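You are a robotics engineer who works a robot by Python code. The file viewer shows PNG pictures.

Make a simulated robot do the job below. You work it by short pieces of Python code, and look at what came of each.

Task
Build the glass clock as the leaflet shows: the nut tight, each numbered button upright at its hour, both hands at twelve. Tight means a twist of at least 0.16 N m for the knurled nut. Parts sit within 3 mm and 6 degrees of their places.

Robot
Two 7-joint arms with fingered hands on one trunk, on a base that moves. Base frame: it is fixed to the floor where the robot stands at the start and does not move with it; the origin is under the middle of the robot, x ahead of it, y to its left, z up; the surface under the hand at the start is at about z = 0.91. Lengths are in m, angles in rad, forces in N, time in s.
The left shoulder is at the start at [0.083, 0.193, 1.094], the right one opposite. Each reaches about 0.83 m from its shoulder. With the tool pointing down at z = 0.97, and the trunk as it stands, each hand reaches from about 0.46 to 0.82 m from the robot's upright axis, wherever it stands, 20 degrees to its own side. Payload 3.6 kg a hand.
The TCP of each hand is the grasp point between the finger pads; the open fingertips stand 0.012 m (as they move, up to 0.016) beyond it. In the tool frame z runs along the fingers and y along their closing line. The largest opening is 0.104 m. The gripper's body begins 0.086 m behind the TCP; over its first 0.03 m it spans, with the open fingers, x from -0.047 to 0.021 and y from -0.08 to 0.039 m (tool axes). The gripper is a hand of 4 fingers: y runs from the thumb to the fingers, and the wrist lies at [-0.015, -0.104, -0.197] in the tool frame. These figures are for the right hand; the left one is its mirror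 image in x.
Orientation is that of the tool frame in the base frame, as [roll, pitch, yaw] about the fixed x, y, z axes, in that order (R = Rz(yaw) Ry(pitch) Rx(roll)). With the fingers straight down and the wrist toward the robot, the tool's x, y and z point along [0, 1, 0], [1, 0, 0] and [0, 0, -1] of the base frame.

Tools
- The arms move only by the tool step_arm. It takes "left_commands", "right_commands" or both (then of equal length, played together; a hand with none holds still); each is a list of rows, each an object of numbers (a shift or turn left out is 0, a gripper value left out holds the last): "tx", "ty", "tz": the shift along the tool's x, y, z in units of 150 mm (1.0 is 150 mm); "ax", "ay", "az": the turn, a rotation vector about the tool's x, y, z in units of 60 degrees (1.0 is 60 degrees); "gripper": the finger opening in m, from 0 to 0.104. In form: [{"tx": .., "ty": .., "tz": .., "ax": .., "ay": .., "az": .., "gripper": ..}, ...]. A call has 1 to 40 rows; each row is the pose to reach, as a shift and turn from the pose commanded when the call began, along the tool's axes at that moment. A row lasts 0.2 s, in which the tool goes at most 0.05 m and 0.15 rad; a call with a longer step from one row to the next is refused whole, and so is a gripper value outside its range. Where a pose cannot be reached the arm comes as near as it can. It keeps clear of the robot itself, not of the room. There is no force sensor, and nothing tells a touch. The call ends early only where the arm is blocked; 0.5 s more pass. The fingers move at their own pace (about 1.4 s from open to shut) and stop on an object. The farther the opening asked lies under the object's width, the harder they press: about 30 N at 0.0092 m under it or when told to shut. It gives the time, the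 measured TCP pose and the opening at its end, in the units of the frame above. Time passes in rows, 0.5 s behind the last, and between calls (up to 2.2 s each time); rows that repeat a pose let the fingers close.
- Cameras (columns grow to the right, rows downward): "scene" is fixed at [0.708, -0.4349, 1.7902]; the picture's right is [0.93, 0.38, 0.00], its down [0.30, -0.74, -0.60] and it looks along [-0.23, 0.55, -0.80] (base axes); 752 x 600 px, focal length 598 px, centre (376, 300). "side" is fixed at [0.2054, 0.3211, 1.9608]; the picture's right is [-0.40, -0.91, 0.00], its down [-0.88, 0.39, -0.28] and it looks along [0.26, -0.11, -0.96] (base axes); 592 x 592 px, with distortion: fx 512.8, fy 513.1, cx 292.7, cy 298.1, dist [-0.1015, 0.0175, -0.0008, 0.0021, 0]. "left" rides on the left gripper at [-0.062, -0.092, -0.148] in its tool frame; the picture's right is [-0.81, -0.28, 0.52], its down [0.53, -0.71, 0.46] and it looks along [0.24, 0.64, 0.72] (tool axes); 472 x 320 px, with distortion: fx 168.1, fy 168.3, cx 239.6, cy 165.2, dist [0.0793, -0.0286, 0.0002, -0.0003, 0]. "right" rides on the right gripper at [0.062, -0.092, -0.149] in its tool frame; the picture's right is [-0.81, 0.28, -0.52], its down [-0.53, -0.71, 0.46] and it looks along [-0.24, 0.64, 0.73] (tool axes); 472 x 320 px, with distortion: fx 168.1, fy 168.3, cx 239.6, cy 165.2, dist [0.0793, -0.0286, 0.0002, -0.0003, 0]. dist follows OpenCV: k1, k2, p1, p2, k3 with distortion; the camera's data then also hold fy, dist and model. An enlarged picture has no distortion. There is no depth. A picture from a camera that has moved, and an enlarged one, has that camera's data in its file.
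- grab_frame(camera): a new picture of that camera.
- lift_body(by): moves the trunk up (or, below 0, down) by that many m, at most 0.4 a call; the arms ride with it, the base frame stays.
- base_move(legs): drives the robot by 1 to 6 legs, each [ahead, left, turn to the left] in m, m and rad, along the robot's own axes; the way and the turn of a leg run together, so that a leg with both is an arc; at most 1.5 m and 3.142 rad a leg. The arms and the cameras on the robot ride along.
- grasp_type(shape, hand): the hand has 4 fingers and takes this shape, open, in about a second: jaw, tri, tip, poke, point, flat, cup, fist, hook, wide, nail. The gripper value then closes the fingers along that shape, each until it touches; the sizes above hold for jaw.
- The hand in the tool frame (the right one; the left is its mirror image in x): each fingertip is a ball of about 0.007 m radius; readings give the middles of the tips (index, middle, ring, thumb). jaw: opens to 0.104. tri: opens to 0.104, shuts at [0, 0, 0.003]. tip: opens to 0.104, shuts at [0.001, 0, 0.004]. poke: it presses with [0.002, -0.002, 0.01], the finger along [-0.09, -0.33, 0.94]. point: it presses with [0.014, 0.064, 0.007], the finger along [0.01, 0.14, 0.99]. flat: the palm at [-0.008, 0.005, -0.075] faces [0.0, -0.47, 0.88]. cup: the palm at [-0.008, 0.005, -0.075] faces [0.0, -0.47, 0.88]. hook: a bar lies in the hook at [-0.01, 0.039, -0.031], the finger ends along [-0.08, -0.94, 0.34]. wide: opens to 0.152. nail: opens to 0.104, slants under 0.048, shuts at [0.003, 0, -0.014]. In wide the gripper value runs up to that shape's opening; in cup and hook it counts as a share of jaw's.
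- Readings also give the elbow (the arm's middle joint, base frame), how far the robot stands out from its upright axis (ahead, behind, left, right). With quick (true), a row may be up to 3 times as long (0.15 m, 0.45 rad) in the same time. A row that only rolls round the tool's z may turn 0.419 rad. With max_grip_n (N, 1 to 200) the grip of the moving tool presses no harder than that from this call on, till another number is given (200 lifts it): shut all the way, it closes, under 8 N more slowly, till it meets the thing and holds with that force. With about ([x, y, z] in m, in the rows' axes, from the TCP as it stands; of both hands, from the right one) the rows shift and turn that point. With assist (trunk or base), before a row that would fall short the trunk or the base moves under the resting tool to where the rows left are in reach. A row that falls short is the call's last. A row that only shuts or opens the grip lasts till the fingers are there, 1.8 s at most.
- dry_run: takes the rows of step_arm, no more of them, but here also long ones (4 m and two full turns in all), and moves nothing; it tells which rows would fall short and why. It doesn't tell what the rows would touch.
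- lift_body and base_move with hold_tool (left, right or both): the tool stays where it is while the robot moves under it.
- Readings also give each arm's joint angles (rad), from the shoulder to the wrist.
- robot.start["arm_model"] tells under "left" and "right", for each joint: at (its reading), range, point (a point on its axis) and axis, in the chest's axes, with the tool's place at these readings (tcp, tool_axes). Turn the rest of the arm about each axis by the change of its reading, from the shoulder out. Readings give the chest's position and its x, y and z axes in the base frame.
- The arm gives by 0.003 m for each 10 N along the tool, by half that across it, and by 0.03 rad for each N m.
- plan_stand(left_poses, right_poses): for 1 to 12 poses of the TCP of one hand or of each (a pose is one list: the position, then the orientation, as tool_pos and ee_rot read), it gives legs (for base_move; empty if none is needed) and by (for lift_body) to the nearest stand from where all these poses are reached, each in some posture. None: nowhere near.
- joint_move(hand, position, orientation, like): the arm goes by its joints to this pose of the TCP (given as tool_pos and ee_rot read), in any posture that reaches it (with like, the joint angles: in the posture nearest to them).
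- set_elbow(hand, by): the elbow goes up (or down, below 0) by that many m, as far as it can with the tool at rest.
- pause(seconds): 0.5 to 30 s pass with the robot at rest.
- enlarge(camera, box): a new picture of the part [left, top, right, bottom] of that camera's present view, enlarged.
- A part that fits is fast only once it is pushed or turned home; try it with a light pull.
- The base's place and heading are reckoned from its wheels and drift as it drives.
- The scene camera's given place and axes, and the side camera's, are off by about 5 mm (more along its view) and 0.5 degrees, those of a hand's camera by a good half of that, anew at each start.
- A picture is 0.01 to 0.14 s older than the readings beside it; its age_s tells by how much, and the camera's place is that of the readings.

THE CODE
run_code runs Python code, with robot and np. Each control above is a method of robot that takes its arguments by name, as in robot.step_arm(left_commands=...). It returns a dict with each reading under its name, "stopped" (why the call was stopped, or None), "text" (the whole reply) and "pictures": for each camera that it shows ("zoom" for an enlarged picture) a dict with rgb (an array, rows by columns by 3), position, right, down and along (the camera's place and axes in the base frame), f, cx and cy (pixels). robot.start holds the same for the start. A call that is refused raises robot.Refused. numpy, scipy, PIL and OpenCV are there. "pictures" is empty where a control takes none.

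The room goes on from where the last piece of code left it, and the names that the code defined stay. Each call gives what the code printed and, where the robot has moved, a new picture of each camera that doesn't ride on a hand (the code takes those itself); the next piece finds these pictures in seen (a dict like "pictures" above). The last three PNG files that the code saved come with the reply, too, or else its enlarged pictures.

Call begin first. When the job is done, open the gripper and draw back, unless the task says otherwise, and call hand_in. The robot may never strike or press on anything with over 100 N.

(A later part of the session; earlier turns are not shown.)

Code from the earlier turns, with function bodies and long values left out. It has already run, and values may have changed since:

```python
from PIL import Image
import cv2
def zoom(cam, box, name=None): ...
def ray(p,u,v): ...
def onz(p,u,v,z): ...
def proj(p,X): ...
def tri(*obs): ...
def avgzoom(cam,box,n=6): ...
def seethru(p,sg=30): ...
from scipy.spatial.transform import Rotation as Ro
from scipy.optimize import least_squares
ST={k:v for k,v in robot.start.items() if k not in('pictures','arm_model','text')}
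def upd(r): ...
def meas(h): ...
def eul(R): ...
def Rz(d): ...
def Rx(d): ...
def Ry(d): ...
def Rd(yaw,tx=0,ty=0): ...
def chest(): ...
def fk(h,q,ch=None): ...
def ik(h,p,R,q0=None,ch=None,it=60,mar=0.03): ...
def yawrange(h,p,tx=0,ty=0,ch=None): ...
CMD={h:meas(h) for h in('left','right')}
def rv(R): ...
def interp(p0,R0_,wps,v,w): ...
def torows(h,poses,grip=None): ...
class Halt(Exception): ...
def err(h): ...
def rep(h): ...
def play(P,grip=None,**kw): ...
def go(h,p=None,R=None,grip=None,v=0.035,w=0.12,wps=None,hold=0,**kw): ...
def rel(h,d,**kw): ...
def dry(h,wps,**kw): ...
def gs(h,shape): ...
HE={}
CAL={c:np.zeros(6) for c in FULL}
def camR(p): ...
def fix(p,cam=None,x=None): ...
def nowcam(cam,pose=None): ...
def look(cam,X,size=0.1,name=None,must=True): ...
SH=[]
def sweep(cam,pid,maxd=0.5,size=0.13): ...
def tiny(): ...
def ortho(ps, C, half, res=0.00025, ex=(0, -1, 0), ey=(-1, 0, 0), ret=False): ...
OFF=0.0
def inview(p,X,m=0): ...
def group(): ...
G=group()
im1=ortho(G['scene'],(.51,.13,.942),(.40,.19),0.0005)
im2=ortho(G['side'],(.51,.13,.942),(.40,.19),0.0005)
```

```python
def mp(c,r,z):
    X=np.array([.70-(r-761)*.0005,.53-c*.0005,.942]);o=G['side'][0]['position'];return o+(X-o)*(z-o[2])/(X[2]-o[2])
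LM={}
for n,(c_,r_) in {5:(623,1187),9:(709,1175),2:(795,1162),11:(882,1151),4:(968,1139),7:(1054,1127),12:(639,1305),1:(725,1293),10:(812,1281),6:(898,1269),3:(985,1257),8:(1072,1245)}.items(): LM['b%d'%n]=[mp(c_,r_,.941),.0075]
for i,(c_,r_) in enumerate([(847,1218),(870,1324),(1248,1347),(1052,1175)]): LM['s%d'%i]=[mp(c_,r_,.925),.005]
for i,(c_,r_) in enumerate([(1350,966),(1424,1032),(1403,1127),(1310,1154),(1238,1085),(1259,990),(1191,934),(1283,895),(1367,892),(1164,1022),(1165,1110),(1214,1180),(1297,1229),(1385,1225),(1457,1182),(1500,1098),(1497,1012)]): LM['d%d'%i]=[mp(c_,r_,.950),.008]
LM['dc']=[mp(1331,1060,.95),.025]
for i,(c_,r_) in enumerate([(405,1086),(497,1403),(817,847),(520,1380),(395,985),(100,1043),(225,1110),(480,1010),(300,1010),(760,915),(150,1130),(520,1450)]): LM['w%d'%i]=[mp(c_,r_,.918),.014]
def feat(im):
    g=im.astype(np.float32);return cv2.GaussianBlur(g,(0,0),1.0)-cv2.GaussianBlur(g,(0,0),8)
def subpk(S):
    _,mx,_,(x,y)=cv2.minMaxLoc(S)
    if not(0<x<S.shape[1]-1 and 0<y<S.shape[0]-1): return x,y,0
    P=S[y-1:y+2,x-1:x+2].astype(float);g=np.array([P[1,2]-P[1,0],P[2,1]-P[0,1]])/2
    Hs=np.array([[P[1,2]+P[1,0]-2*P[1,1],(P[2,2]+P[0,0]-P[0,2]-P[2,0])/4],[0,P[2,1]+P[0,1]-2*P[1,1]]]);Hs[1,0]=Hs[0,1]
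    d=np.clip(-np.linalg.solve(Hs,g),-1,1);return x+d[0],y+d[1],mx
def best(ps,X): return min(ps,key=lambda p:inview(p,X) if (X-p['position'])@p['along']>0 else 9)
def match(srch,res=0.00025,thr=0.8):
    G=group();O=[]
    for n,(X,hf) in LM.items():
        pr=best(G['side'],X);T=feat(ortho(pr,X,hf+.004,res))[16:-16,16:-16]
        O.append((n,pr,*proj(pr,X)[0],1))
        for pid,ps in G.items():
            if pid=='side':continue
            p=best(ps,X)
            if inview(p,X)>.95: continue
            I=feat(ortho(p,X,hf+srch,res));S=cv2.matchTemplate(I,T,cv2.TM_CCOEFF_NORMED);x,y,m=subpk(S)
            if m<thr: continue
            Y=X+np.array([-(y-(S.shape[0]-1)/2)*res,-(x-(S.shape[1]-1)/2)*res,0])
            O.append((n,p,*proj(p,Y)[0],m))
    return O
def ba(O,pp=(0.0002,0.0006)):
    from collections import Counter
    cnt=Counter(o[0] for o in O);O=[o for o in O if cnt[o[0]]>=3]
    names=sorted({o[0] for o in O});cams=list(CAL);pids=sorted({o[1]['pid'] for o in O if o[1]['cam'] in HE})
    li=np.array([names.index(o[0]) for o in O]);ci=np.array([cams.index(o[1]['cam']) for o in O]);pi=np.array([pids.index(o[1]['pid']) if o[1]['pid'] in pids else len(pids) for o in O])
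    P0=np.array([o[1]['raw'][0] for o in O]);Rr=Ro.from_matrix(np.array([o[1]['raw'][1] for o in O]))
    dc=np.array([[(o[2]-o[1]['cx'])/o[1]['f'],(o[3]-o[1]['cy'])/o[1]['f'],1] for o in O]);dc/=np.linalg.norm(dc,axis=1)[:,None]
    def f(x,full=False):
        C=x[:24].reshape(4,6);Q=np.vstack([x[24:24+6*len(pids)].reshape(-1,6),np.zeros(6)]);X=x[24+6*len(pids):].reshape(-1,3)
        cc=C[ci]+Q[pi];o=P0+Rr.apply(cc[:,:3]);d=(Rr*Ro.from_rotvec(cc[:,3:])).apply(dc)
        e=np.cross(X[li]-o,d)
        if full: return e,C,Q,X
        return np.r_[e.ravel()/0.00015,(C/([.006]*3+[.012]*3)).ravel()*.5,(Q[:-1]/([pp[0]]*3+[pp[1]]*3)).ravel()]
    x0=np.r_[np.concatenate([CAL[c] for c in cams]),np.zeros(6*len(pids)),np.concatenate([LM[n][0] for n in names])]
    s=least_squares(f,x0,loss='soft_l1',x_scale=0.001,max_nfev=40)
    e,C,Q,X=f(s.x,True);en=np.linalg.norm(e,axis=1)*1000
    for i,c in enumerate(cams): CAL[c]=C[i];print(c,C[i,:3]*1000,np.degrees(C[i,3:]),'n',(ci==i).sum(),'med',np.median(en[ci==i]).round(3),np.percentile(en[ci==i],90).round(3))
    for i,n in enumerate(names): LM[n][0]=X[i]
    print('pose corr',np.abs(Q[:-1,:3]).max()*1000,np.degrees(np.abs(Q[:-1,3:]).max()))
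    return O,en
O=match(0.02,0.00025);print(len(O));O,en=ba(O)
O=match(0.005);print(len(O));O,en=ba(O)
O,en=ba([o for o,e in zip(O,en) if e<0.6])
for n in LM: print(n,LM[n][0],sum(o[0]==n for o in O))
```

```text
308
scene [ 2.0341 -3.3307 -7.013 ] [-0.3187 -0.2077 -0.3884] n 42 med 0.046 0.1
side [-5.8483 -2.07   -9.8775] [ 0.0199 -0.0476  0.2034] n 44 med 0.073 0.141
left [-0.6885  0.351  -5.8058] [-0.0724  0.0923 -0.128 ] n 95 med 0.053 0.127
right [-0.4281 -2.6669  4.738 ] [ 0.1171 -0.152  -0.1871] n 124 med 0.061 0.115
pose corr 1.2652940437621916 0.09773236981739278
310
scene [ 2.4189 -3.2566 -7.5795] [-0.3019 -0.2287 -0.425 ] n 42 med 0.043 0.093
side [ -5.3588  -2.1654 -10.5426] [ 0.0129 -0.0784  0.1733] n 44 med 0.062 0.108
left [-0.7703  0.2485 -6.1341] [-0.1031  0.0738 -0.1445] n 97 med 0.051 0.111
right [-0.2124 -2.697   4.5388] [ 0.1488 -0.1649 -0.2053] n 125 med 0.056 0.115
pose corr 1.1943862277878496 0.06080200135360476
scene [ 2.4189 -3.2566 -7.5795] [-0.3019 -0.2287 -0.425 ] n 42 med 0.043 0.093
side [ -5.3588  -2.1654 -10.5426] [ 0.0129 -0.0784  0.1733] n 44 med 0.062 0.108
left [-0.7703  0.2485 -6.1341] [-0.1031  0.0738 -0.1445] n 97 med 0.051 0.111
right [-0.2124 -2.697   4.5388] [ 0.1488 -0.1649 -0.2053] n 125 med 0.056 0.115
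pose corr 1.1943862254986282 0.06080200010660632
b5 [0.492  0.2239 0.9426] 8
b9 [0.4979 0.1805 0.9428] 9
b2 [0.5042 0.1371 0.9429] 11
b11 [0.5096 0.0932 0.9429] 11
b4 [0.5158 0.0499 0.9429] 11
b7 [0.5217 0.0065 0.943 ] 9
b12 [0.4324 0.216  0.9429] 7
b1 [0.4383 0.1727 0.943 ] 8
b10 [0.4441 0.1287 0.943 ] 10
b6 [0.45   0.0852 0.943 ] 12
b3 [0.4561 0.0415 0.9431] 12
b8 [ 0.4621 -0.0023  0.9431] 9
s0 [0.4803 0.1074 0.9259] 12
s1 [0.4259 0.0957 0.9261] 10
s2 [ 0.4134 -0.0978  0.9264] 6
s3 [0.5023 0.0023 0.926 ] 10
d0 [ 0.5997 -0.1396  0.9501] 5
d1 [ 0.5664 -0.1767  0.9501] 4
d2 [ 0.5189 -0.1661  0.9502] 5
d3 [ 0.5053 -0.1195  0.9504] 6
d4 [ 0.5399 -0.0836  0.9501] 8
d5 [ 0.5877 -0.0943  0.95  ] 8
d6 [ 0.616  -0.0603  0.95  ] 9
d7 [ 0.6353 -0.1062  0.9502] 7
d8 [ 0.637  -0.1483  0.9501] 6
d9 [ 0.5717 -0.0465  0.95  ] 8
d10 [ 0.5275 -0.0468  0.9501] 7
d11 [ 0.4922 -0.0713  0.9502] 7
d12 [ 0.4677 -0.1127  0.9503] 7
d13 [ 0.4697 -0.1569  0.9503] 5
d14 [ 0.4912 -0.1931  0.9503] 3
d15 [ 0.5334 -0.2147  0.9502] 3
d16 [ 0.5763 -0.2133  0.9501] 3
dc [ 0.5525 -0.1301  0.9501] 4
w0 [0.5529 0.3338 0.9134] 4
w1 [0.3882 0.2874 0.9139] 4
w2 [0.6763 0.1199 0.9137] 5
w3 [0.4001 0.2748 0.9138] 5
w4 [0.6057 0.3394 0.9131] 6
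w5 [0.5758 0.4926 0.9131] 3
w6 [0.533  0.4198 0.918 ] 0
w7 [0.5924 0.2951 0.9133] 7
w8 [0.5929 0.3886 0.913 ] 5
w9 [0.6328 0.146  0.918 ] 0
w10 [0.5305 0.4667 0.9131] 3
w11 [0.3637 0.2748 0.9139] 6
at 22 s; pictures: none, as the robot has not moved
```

```python
def posefit(obs):
    P0=np.array([fix(o[1])['position'] for o in obs]);d=np.array([ray(fix(o[1]),o[2],o[3])[1] for o in obs]);X=np.array([LM[o[0]][0] for o in obs])
    tp=obs[0][1]['tool'][0]
    def f(x):
        Rr=Ro.from_rotvec(x[3:]);return np.cross(X-(tp+x[:3]+Rr.apply(P0-tp)),Rr.apply(d)).ravel()*1000
    s=least_squares(f,np.zeros(6),loss='soft_l1',f_scale=.1);return s.x
for pid in sorted({o[1]['pid'] for o in O if o[1]['cam'] in HE}):
    ob=[o for o in O if o[1]['pid']==pid];x=posefit(ob)
    p=ob[0][1];tp,tR=p['tool'];h=p['cam']
    print(pid,len(ob),(x[:3]*1000).round(2),np.degrees(x[3:]).round(3),'he',((tR.T@(p['raw'][0]-tp)-HE[h][0])*1000).round(2),np.degrees(rv((tR.T@p['raw'][1])@HE[h][1].T)).round(3))
G=group()
def grid(im,C,half,res,step=0.01,ex=(0,-1,0)):
    im=im.copy();hx,hy=(half,half) if np.isscalar(half) else half;nx,ny=int(round(hx/res)),int(round(hy/res))
    for k in range(int(np.ceil((C[1]-hx)/step)),int(np.floor((C[1]+hx)/step))+1):
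        u=int(round(nx-(k*step-C[1])/res));cv2.line(im,(u,0),(u,8),(255,255,0),1);cv2.putText(im,'%d'%round(k*step*1000),(u-12,20),0,.35,(255,255,0),1)
    for k in range(int(np.ceil((C[0]-hy)/step)),int(np.floor((C[0]+hy)/step))+1):
        v=int(round(ny-(k*step-C[0])/res));cv2.line(im,(0,v),(8,v),(255,255,0),1);cv2.putText(im,'%d'%round(k*step*1000),(10,v+4),0,.35,(255,255,0),1)
    return im
def gam(im,g=0.6): return (255*(im/255.)**g).astype(np.uint8)
def sv(name,im): Image.fromarray(im).save(name)
C=(.445,.37,.945)
sv('a.png',gam(np.hstack([grid(ortho(G[k],C,.1,.00025),C,.1,.00025,.02) for k in('scene','side')])))
pm=[best(G[k],np.array([.575,.213,.95])) for k in('L4','L0','scene')]
sv('b.png',gam(np.hstack([np.array(Image.fromarray(p['rgb']).resize((int(p['rgb'].shape[1]*500/p['rgb'].shape[0]),500),Image.LANCZOS)) for p in pm]),.8))
```

```text
L0 24 [-0.18 -0.34  0.16] [-0.046 -0.009  0.015] he [0. 0. 0.] [-0.  0.  0.]
L1 17 [ 0.8   0.91 -0.3 ] [-0.003 -0.04  -0.049] he [-2.03 -1.77 -0.88] [ 0.019 -0.112 -0.104]
L2 14 [ 0.42 -0.6  -0.9 ] [-0.079  0.023 -0.102] he [-1.18  0.26 -1.83] [ 0.093 -0.048  0.034]
L3 28 [-0.28 -0.11  0.04] [0.038 0.067 0.062] he [-1.96 -0.7  -0.2 ] [-0.203 -0.022  0.033]
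L4 14 [-0.27  0.03  0.2 ] [ 0.093 -0.012  0.027] he [-1.05 -0.22 -0.08] [0.09  0.012 0.096]
R0 31 [0.18 0.19 0.63] [-0.027 -0.014  0.01 ] he [0. 0. 0.] [ 0.  0. -0.]
R1 27 [ 0.27 -0.26 -1.4 ] [ 0.057 -0.044 -0.027] he [ 0.51 -0.36 -1.06] [-0.031 -0.08  -0.087]
R2 26 [ 0.59 -0.55 -1.  ] [-0.042  0.018  0.002] he [ 2.06 -1.98 -1.14] [ 0.035 -0.063 -0.037]
R3 23 [0.19 0.32 0.25] [-0.052  0.158  0.059] he [ 1.84 -1.27  0.62] [-0.102 -0.042 -0.027]
R4 18 [-0.34  1.6   0.25] [-0.015 -0.081 -0.036] he [ 1.08  1.12 -0.26] [ 0.072 -0.21  -0.128]
at 22 s; pictures: a.png
```

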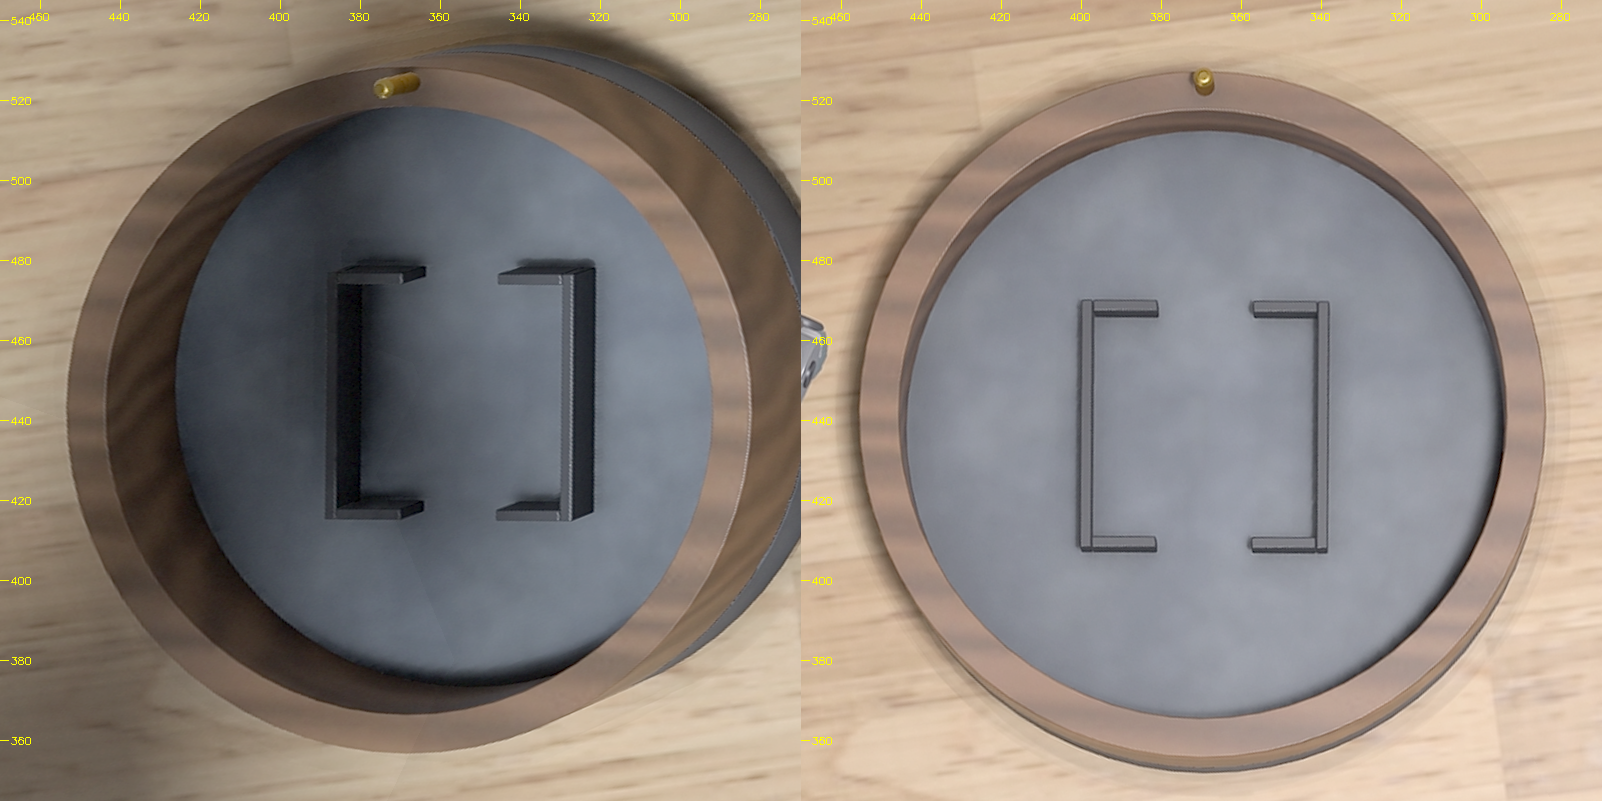

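```python
CM={'L0':((.42,.33,1.10),Rd(0)),'L1':((.36,.47,1.13),Rd(-20)),'L2':((.48,.30,1.04),Rd(-70)),'L3':((.47,.12,1.04),Rd(-35,15)),'L4':((.48,.20,1.04),Rd(35)),
'R0':((.45,-.10,1.12),Rd(0)),'R1':((.40,-.28,1.15),Rd(10)),'R2':((.47,-.17,1.04),Rd(15,15)),'R3':((.48,-.02,1.04),Rd(65)),'R4':((.48,-.03,1.04),Rd(-35))}
for pid in CM:
    ob=[o for o in O if o[1]['pid']==pid];x=posefit(ob);p=fix(ob[0][1]);tp=p['tool'][0];Rr=Ro.from_rotvec(x[3:]).as_matrix()
    pos=tp+x[:3]+Rr@(p['position']-tp);Rc=Rr@camR(p);cp,cR=CM[pid];h=p['cam']
    # vision camera pose and raw camera pose in the commanded tool frame
    print(pid,(cR.T@(pos-cp)*1000).round(2),np.degrees(rv(cR.T@Rc@HE[h][1].T)).round(2),' raw',(cR.T@(p['raw'][0]-cp)*1000).round(2),np.degrees(rv(cR.T@p['raw'][1]@HE[h][1].T)).round(2))
r=robot.grab_frame(camera='left');print(r.keys(),r['text'])
for i in range(4):
    r=robot.pause(seconds=0.5);print(r['left_tool_pos'],r['left_ee_rot'],r['right_tool_pos'],robot.grab_frame(camera='left')['pictures']['left']['position'])
sv('b.png',gam(np.hstack([np.array(Image.fromarray(p['rgb']).resize((int(p['rgb'].shape[1]*400/p['rgb'].shape[0]),400),Image.LANCZOS)) for p in pm]),.8))
```

```text
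L0 [ -62.18  -97.31 -153.02] [ 0.05 -0.16 -0.09]  raw [ -61.2  -93.2 -148.1] [-0.03 -0.    0.05]
L1 [ -61.69  -98.1  -153.14] [-0.19 -0.22 -0.08]  raw [ -62.15  -94.44 -148.8 ] [-0.24 -0.11 -0.  ]
L2 [ -61.8   -96.59 -153.06] [-0.09 -0.44  0.07]  raw [ -61.58  -93.07 -149.3 ] [-0.11 -0.28  0.09]
L3 [ -63.18  -97.52 -153.8 ] [ 0.12 -0.22 -0.37]  raw [ -62.14  -93.69 -148.93] [-0.04 -0.08 -0.19]
L4 [ -61.61  -96.43 -153.35] [ 0.02 -0.32 -0.02]  raw [ -60.84  -92.16 -148.6 ] [-0.   -0.27  0.13]
R0 [  62.45  -86.77 -148.01] [ 0.04 -0.17 -0.38]  raw [  61.7  -91.7 -149.6] [ 0.03 -0.17 -0.07]
R1 [  61.06  -89.54 -148.23] [-0.33  0.22 -0.34]  raw [  60.93  -94.46 -151.8 ] [-0.29  0.15 -0.07]
R2 [  62.67  -87.84 -148.48] [-0.05  0.09 -0.4 ]  raw [  62.74  -93.39 -151.49] [-0.09  0.1  -0.1 ]
R3 [  62.43  -86.36 -147.62] [-0.12  0.05 -0.37]  raw [  62.37  -91.75 -149.2 ] [-0.25 -0.1  -0.01]
R4 [  62.33  -88.18 -148.28] [ 0.22  0.02 -0.4 ]  raw [  60.74  -91.61 -150.3 ] [ 0.28 -0.04 -0.13]
dict_keys(['stopped', 'text', 'taken', 'pictures']) taken
[0.4003, 0.4008, 1.0791] [3.14, 0.001, 1.399] [0.4314, -0.2489, 1.081] [0.2966 0.3551 1.2287]
[0.4003, 0.4007, 1.0792] [3.14, 0.001, 1.399] [0.4314, -0.2489, 1.0811] [0.2966 0.355  1.2288]
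[0.4003, 0.4007, 1.0791] [3.14, 0.001, 1.399] [0.4314, -0.2488, 1.0811] [0.2966 0.355  1.2287]
[0.4003, 0.4007, 1.0791] [3.14, 0.001, 1.399] [0.4314, -0.2489, 1.0811] [0.2966 0.3551 1.2287]
at 24 s; pictures: scene, side, b.png
```

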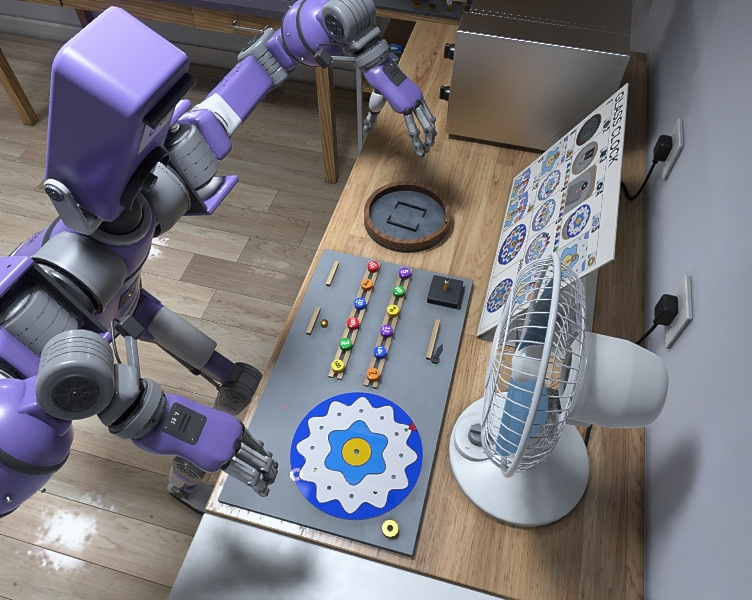

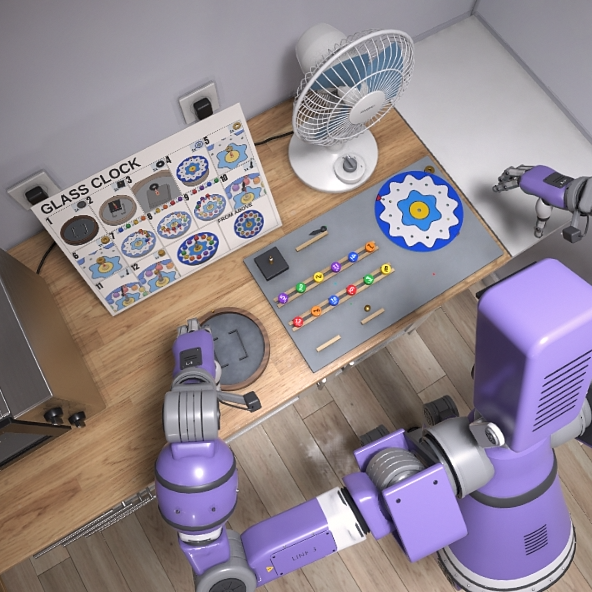

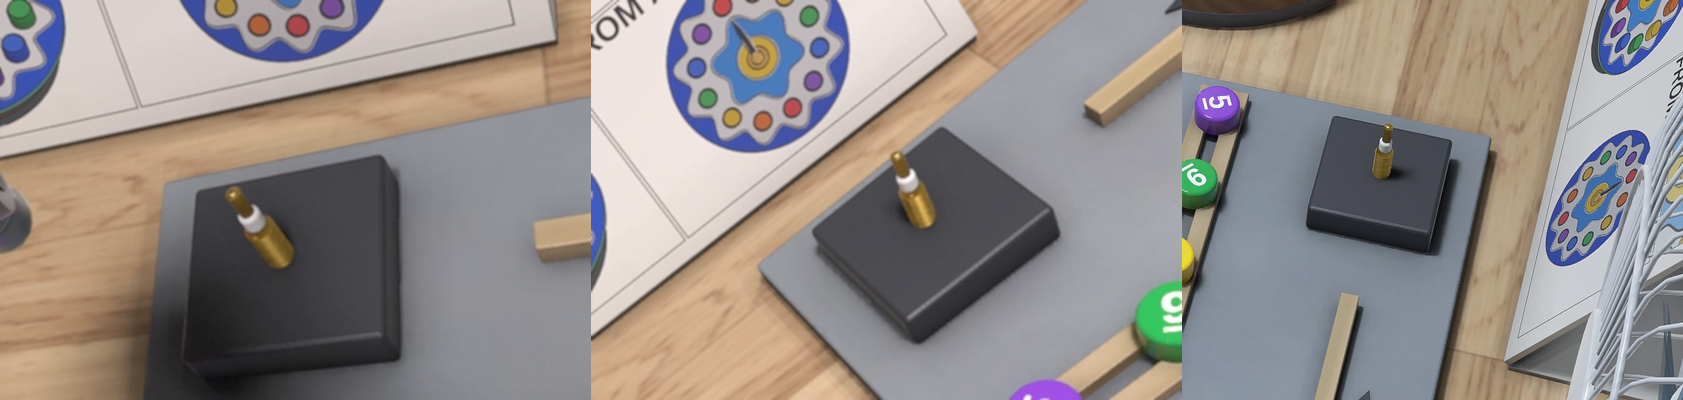

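```python
def grip(h,w,n=1,**kw): return play({h:[CMD[h]]*n},w,**kw)
def tips(h): return np.array(ST[h+'_fingertips'])
def tipsw(h): p,R=CMD[h];return p+tips(h)@R.T
def rs(im,hh): return np.array(Image.fromarray(im).resize((int(im.shape[1]*hh/im.shape[0]),hh),Image.LANCZOS))
go('right',(.47,-.05,1.05),Rd(0));rep('right')
ims=[]
for shp,ws in(('tri',(.06,.02)),('tip',(.06,.024,.008)),('nail',(.06,.04,.03,.02,.01,0))):
    gs('right',shp)
    for w in ws:
        grip('right',w);print(shp,w,ST['right_grip_width'],(tips('right')*1000).round(1).tolist())
        if (shp,w) in(('tri',.02),('tip',.024),('nail',.02)):
            X=CMD['right'][0]+[0,0,.025]
            ims.append(np.hstack([rs(look(c,X,.11)['rgb'],400) for c in('scene','side','right')]))
sv('a.png',gam(np.vstack(ims),.75))
```

```text
right at [ 0.471  -0.0481  1.0508] err mm [1.  1.9 0.8] deg [-0.    0.03  0.13] w 0.1037 q [ 2.59  0.61 -1.49  2.11 -1.74  1.62 -1.66] chest z 1.1011
tri 0.06 0.0601 [[9.1, 36.3, 4.4], [-8.1, 37.1, 3.2], [-25.5, -6.7, -54.7], [0.8, -38.2, 3.0]]
tri 0.02 0.0203 [[9.0, 16.0, 3.4], [-8.8, 15.9, 3.6], [-25.5, -6.7, -54.7], [0.7, -18.1, 3.2]]
tip 0.06 0.0598 [[0.1, 36.8, 3.9], [-9.3, -4.1, -48.1], [-25.1, -6.8, -55.5], [-0.1, -36.9, 4.0]]
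tip 0.024 0.0246 [[0.5, 17.4, 2.9], [-8.9, -4.5, -47.1], [-25.1, -6.8, -55.5], [-0.8, -17.8, 2.1]]
tip 0.008 0.0076 [[2.6, 7.9, 2.9], [-8.9, -4.5, -47.1], [-25.1, -7.4, -54.8], [0.8, -8.5, 1.8]]
nail 0.06 0.0603 [[0.0, 36.1, -5.6], [-8.9, -4.5, -47.1], [-25.1, -7.4, -54.8], [0.3, -38.1, -6.4]]
nail 0.04 0.0396 [[0.5, 26.9, -14.3], [-8.9, -4.5, -47.1], [-25.1, -7.4, -54.8], [1.1, -27.3, -15.1]]
nail 0.03 0.0294 [[2.0, 22.7, -14.0], [-8.9, -4.5, -47.1], [-25.3, -6.7, -56.3], [1.6, -23.4, -14.9]]
nail 0.02 0.0193 [[2.8, 16.4, -13.7], [-9.4, -4.9, -47.9], [-25.3, -6.7, -56.3], [1.2, -17.0, -16.5]]
nail 0.01 0.0081 [[4.2, 8.3, -14.9], [-9.4, -4.9, -47.9], [-25.3, -6.7, -56.3], [3.2, -10.5, -15.9]]
nail 0 0.0 [[3.7, 5.1, -13.1], [-9.2, -4.0, -47.1], [-25.1, -6.8, -54.9], [2.3, -7.4, -14.1]]
at 43 s; pictures: scene, side, a.png
```

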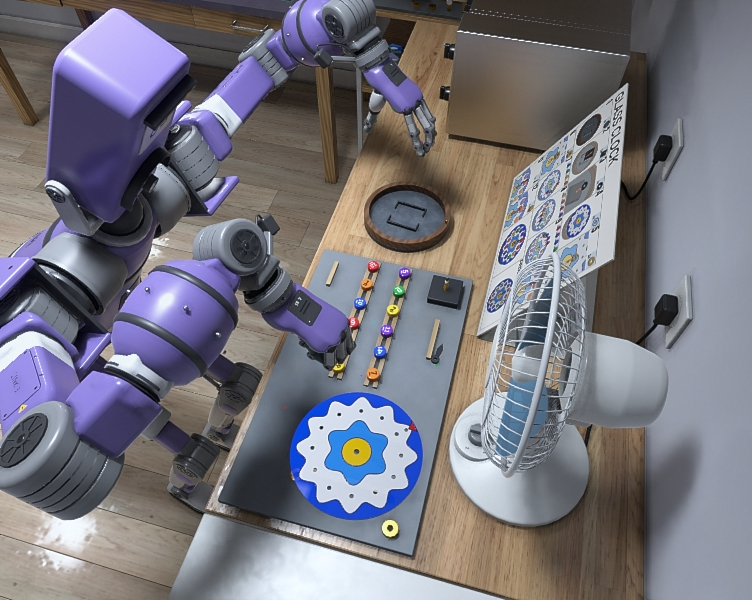

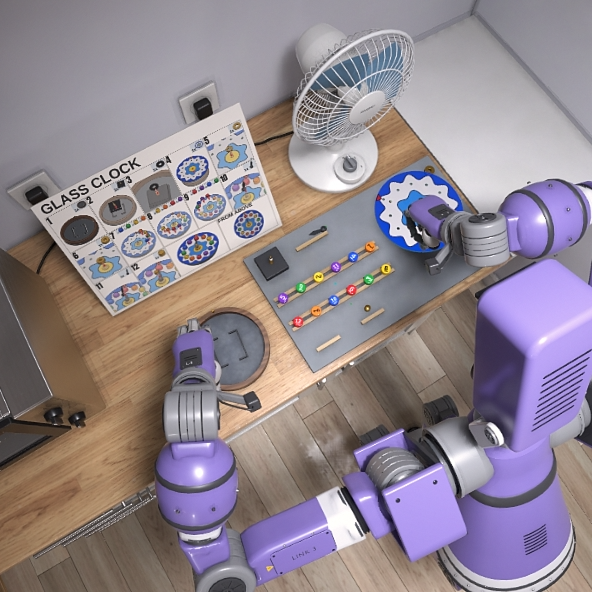

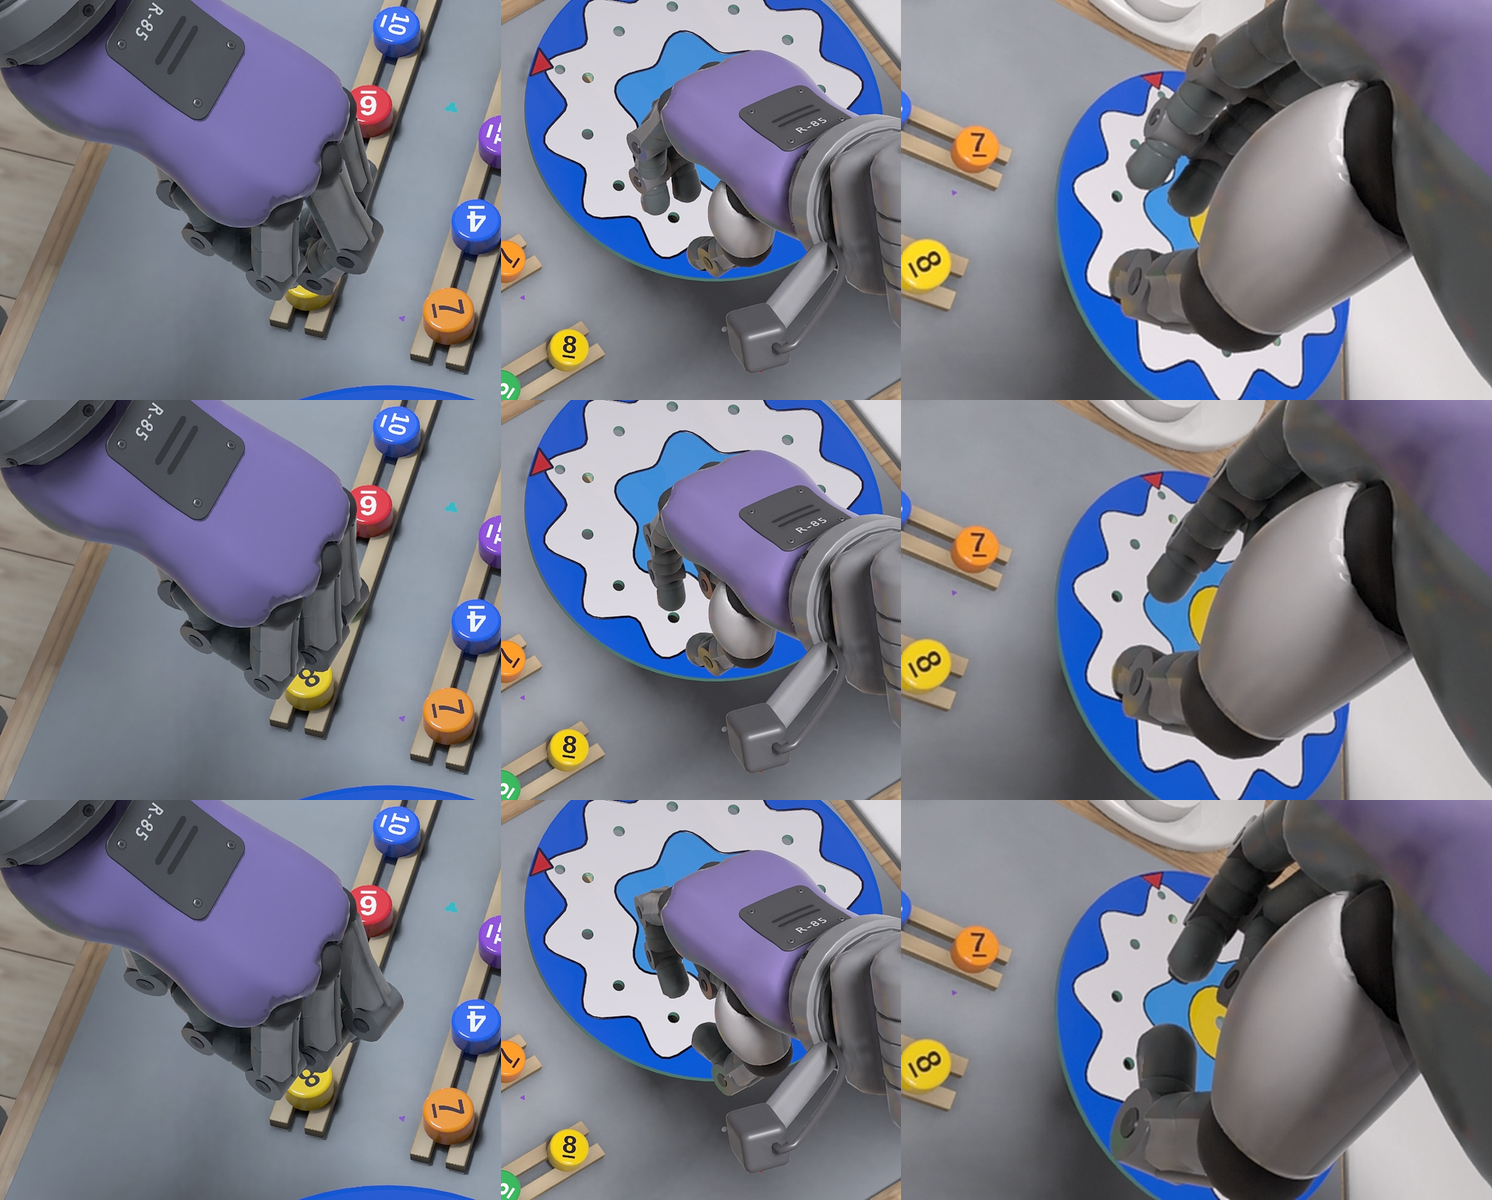

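```python
go('right',(.43,-.25,1.08),Rd(10));gs('right','jaw')
C=(.573,.213,.942)
sv('a.png',gam(np.hstack([grid(ortho(G[k],C,.045,.00018),C,.045,.00018) for k in('scene','side','L4')])))
def elev(p,X,half,res=0.0001):
    # upright plane through X facing the camera
    X=np.array(X,float);d=X-p['position'];d[2]=0;d/=np.linalg.norm(d);ex=np.array([d[1],-d[0],0])
    im=ortho(p,X,half,res,ex=ex,ey=(0,0,-1)).copy();hx,hy=(half,half) if np.isscalar(half) else half;ny=int(round(hy/res));nx=int(round(hx/res))
    for k in range(int(np.ceil((X[2]-hy)/.005)),int((X[2]+hy)/.005)+1):
        v=int(round(ny-(k*.005-X[2])/res));cv2.line(im,(0,v),(10,v),(255,255,0),1);cv2.putText(im,'%d'%(k*5),(12,v+4),0,.35,(255,255,0),1)
    cv2.line(im,(nx,0),(nx,10),(255,255,0),1);cv2.line(im,(nx,2*ny-10),(nx,2*ny),(255,255,0),1)
    return im
X=np.array([.5738,.2135,.958])
sv('b.png',gam(np.hstack([elev(best(G[k],X),X,(.015,.025)) for k in('scene','L4','L0','L1','R0')]),.8))
```

```text
at 46 s; pictures: scene, side, a.png, b.png
```

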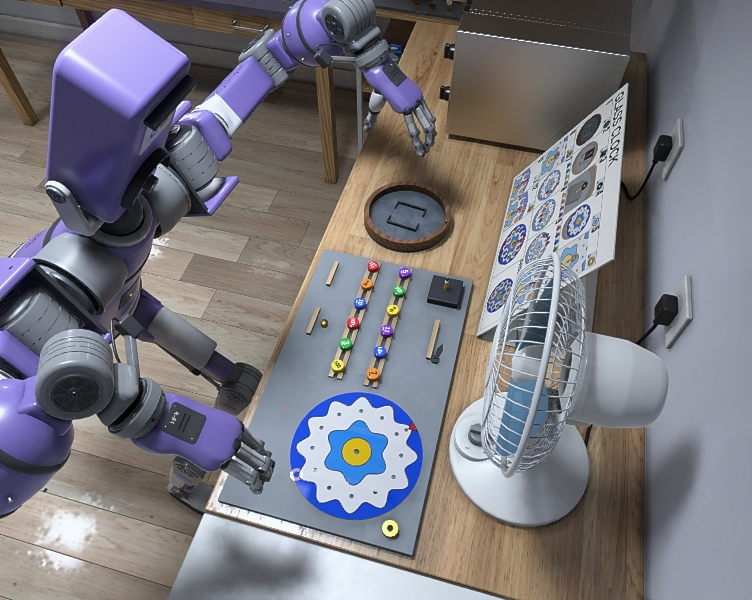

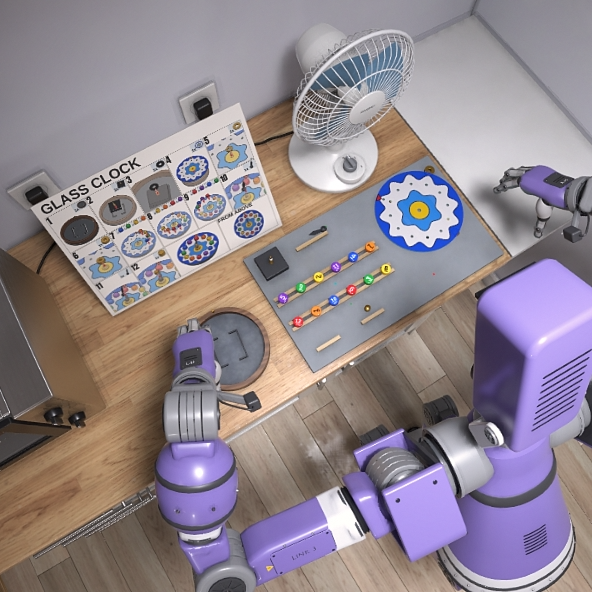

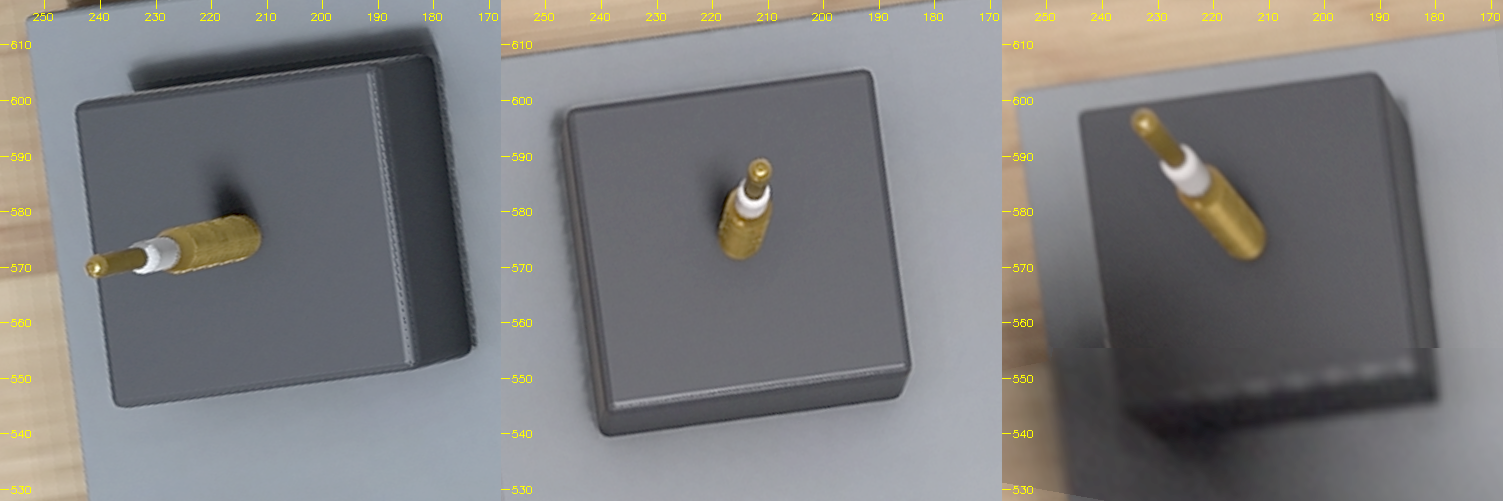

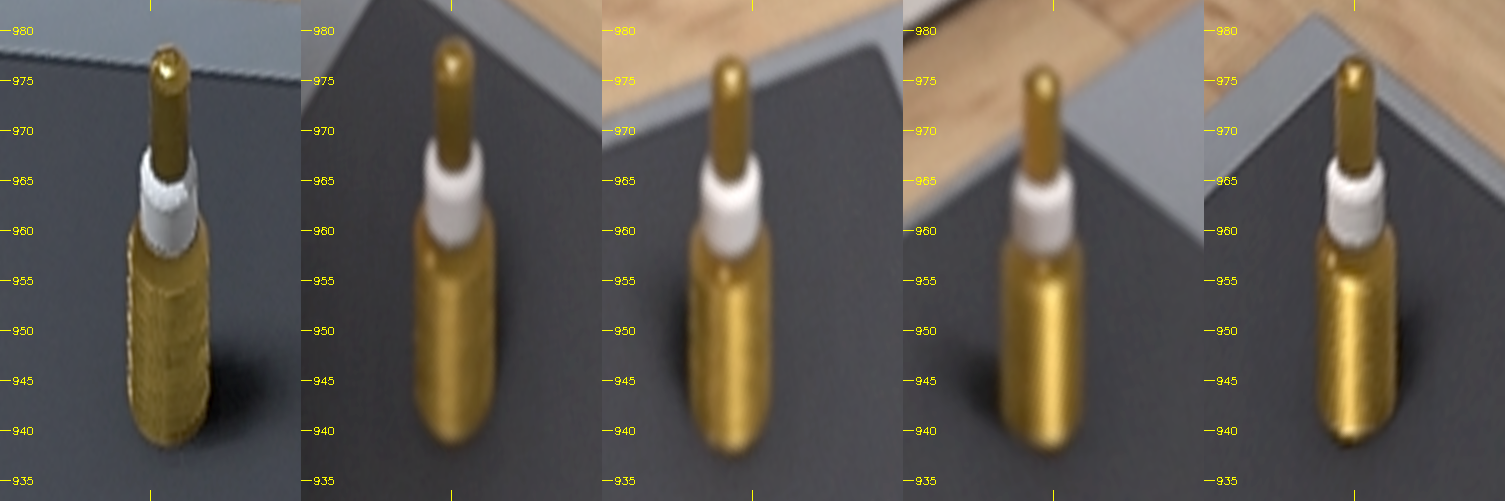

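```python
def views(X,size=.08,cams=('scene','side','left'),name='a.png',hh=420,g=.75):
    ps={c:look(c,X,size) for c in cams}
    if name: sv(name,gam(np.hstack([rs(p['rgb'],hh) for p in ps.values() if p is not None]),g))
    return ps
gs('left','tri');grip('left',.074);print(tips('left'))
MV=np.array([.5755,.2145])
go('left',wps=[((.50,.27,1.04),Rd(7.2)),((*MV,1.0),Rd(7.2))]);rep('left')
go('left',(*MV,.958),v=.015);rep('left');print(tipsw('left'))
ps=views((*MV,.95),.10)
```

```text
[[-0.0093  0.0438  0.0043]
 [ 0.0088  0.044   0.0039]
 [ 0.025  -0.0072 -0.0559]
 [ 0.0001 -0.0449  0.0023]]
left at [0.5752 0.2144 0.9997] err mm [-0.3 -0.1 -0.3] deg [ 0.21  0.18 -0.14] w 0.0742 q [ 2.32  0.95 -1.46  1.88  1.18 -1.46  1.05] chest z 1.104
left at [0.5742 0.2158 0.9591] err mm [-1.3  1.3  1.1] deg [ 0.06 -0.03 -0.14] w 0.0742 q [ 2.24  0.97 -1.48  1.92  1.1  -1.4   1.09] chest z 1.104
[[0.6201 0.2108 0.9537]
 [0.6181 0.2287 0.9541]
 [0.5661 0.2379 1.0126]
 [0.5309 0.209  0.9557]]
at 53 s; pictures: scene, side, a.png
```

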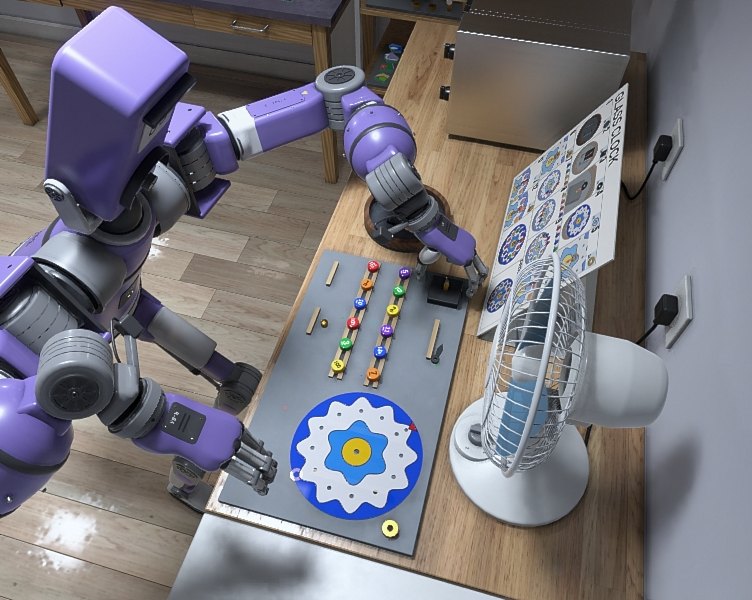

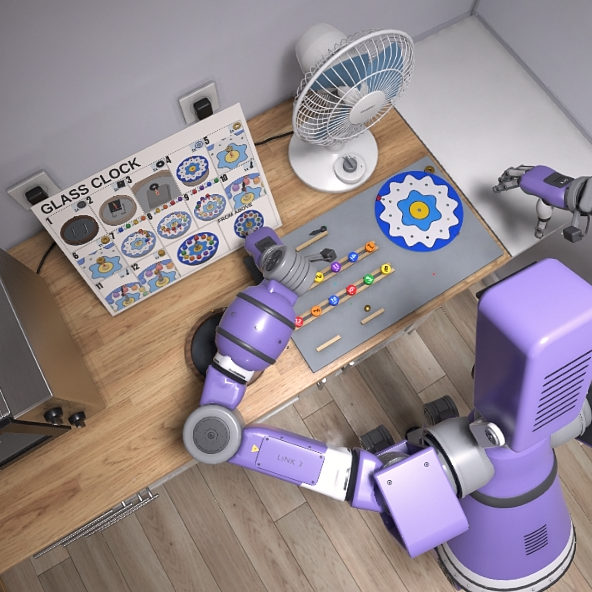

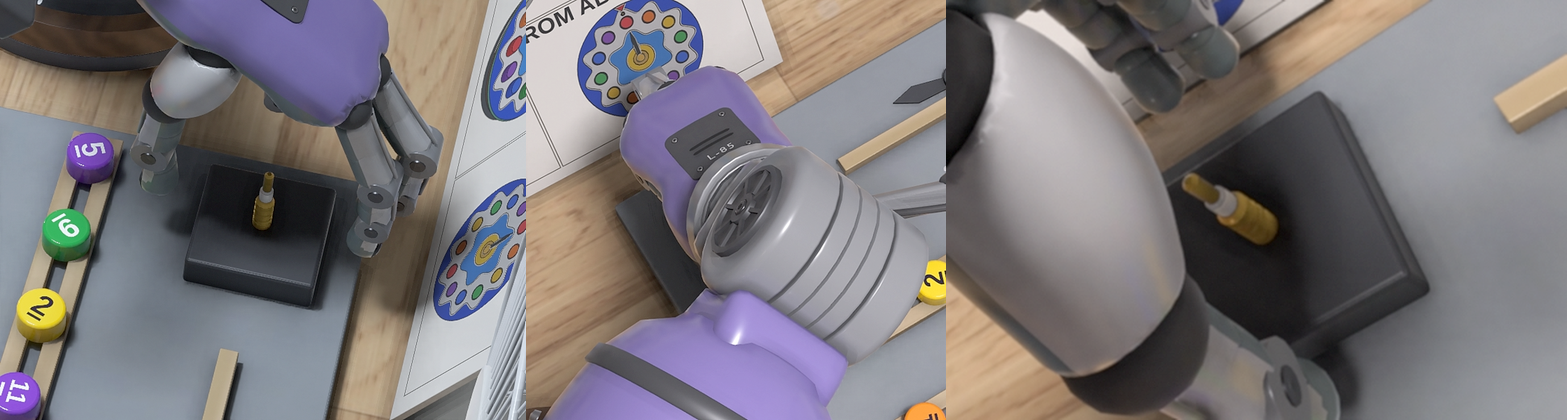

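```python
def circ(C,r,n=48,R=np.eye(3)):
    t=np.linspace(0,2*np.pi,n+1);return np.array(C,float)+r*np.stack([np.cos(t),np.sin(t),0*t],1)@R.T
def ball(p,C,r):
    d=np.array(C)-p['position'];d/=np.linalg.norm(d);e=np.cross(d,[0,0,1.]);e/=np.linalg.norm(e)
    return circ(C,r,R=np.array([e,np.cross(d,e),d]).T)
def draw(p,curves=(),balls=(),k=1.5,g=.75,crop=None):
    im=gam(p['rgb'],g);o=np.zeros(2)
    if crop is not None:
        X,sz=crop;u,v=proj(p,X)[0];r=sz/2*p['f']/((np.array(X)-p['position'])@p['along']);k=250/r
        M=np.array([[k,0,250-k*u],[0,k,250-k*v]]);im=cv2.warpAffine(im,M,(500,500),flags=cv2.INTER_CUBIC);o=M[:,2]
    else:
        M=np.array([[k,0,0],[0,k,0.]]);im=cv2.warpAffine(im,M,(int(im.shape[1]*k),int(im.shape[0]*k)),flags=cv2.INTER_CUBIC)
    cols=[(0,255,0),(255,0,255),(0,255,255),(255,128,0)]
    for i,c in enumerate(list(curves)+[ball(p,b,.007) for b in balls]):
        uv=proj(p,c)*k+o;cv2.polylines(im,[np.round(uv*16).astype(np.int32)],False,cols[i%4] if i<len(curves) else (255,0,0),1,cv2.LINE_AA,4)
    return im
T=tipsw('left')
ims=[]
for c,i in(('scene',3),('scene',0),('left',0)):
    p=look(c,T[i],.05);ims.append(draw(p,balls=T,crop=(T[i],.05)))
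sv('a.png',np.hstack(ims))
```

```text
at 56 s; pictures: a.png
```

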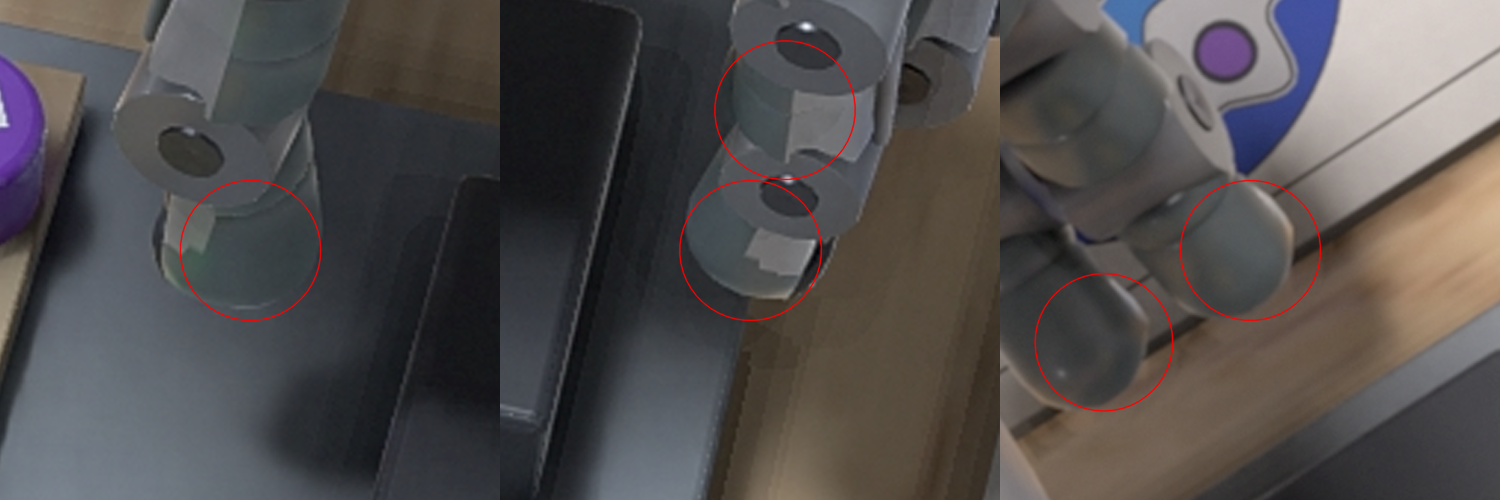

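```python
go('left',(MV[0],MV[1]-.001,.9395),v=.008);rep('left')
grip('left',.062);grip('left',.04,max_grip_n=12);rep('left');print(tips('left'))
p1=views((*MV,.945),.09,('scene','left'),None)
rel('left',(0,0,.05),v=.01);rep('left')
p2=views((*MV,.995),.09,('scene','left'),None)
sv('a.png',gam(np.vstack([np.hstack([rs(p['rgb'],420) for p in q.values()]) for q in(p1,p2)]),.7))
```

```text
left at [0.5749 0.2142 0.9388] err mm [-0.6  0.7 -0.7] deg [ 0.17  0.05 -0.26] w 0.0742 q [ 2.18  0.98 -1.5   1.93  1.05 -1.36  1.12] chest z 1.1087
left at [0.5751 0.2143 0.9389] err mm [-0.4  0.8 -0.6] deg [ 0.05  0.04 -0.14] w 0.0507 q [ 2.19  0.98 -1.5   1.93  1.05 -1.36  1.12] chest z 1.1087
[[-0.0077  0.0334  0.0043]
 [ 0.0091  0.0331  0.0041]
 [ 0.0245 -0.0074 -0.0609]
 [ 0.0001 -0.033   0.0031]]
left at [0.5748 0.2134 0.9899] err mm [-0.7 -0.1  0.4] deg [ 0.05  0.04 -0.14] w 0.0504 q [ 2.26  0.96 -1.44  1.9   1.15 -1.45  1.06] chest z 1.1087
at 66 s; pictures: scene, side, a.png
```

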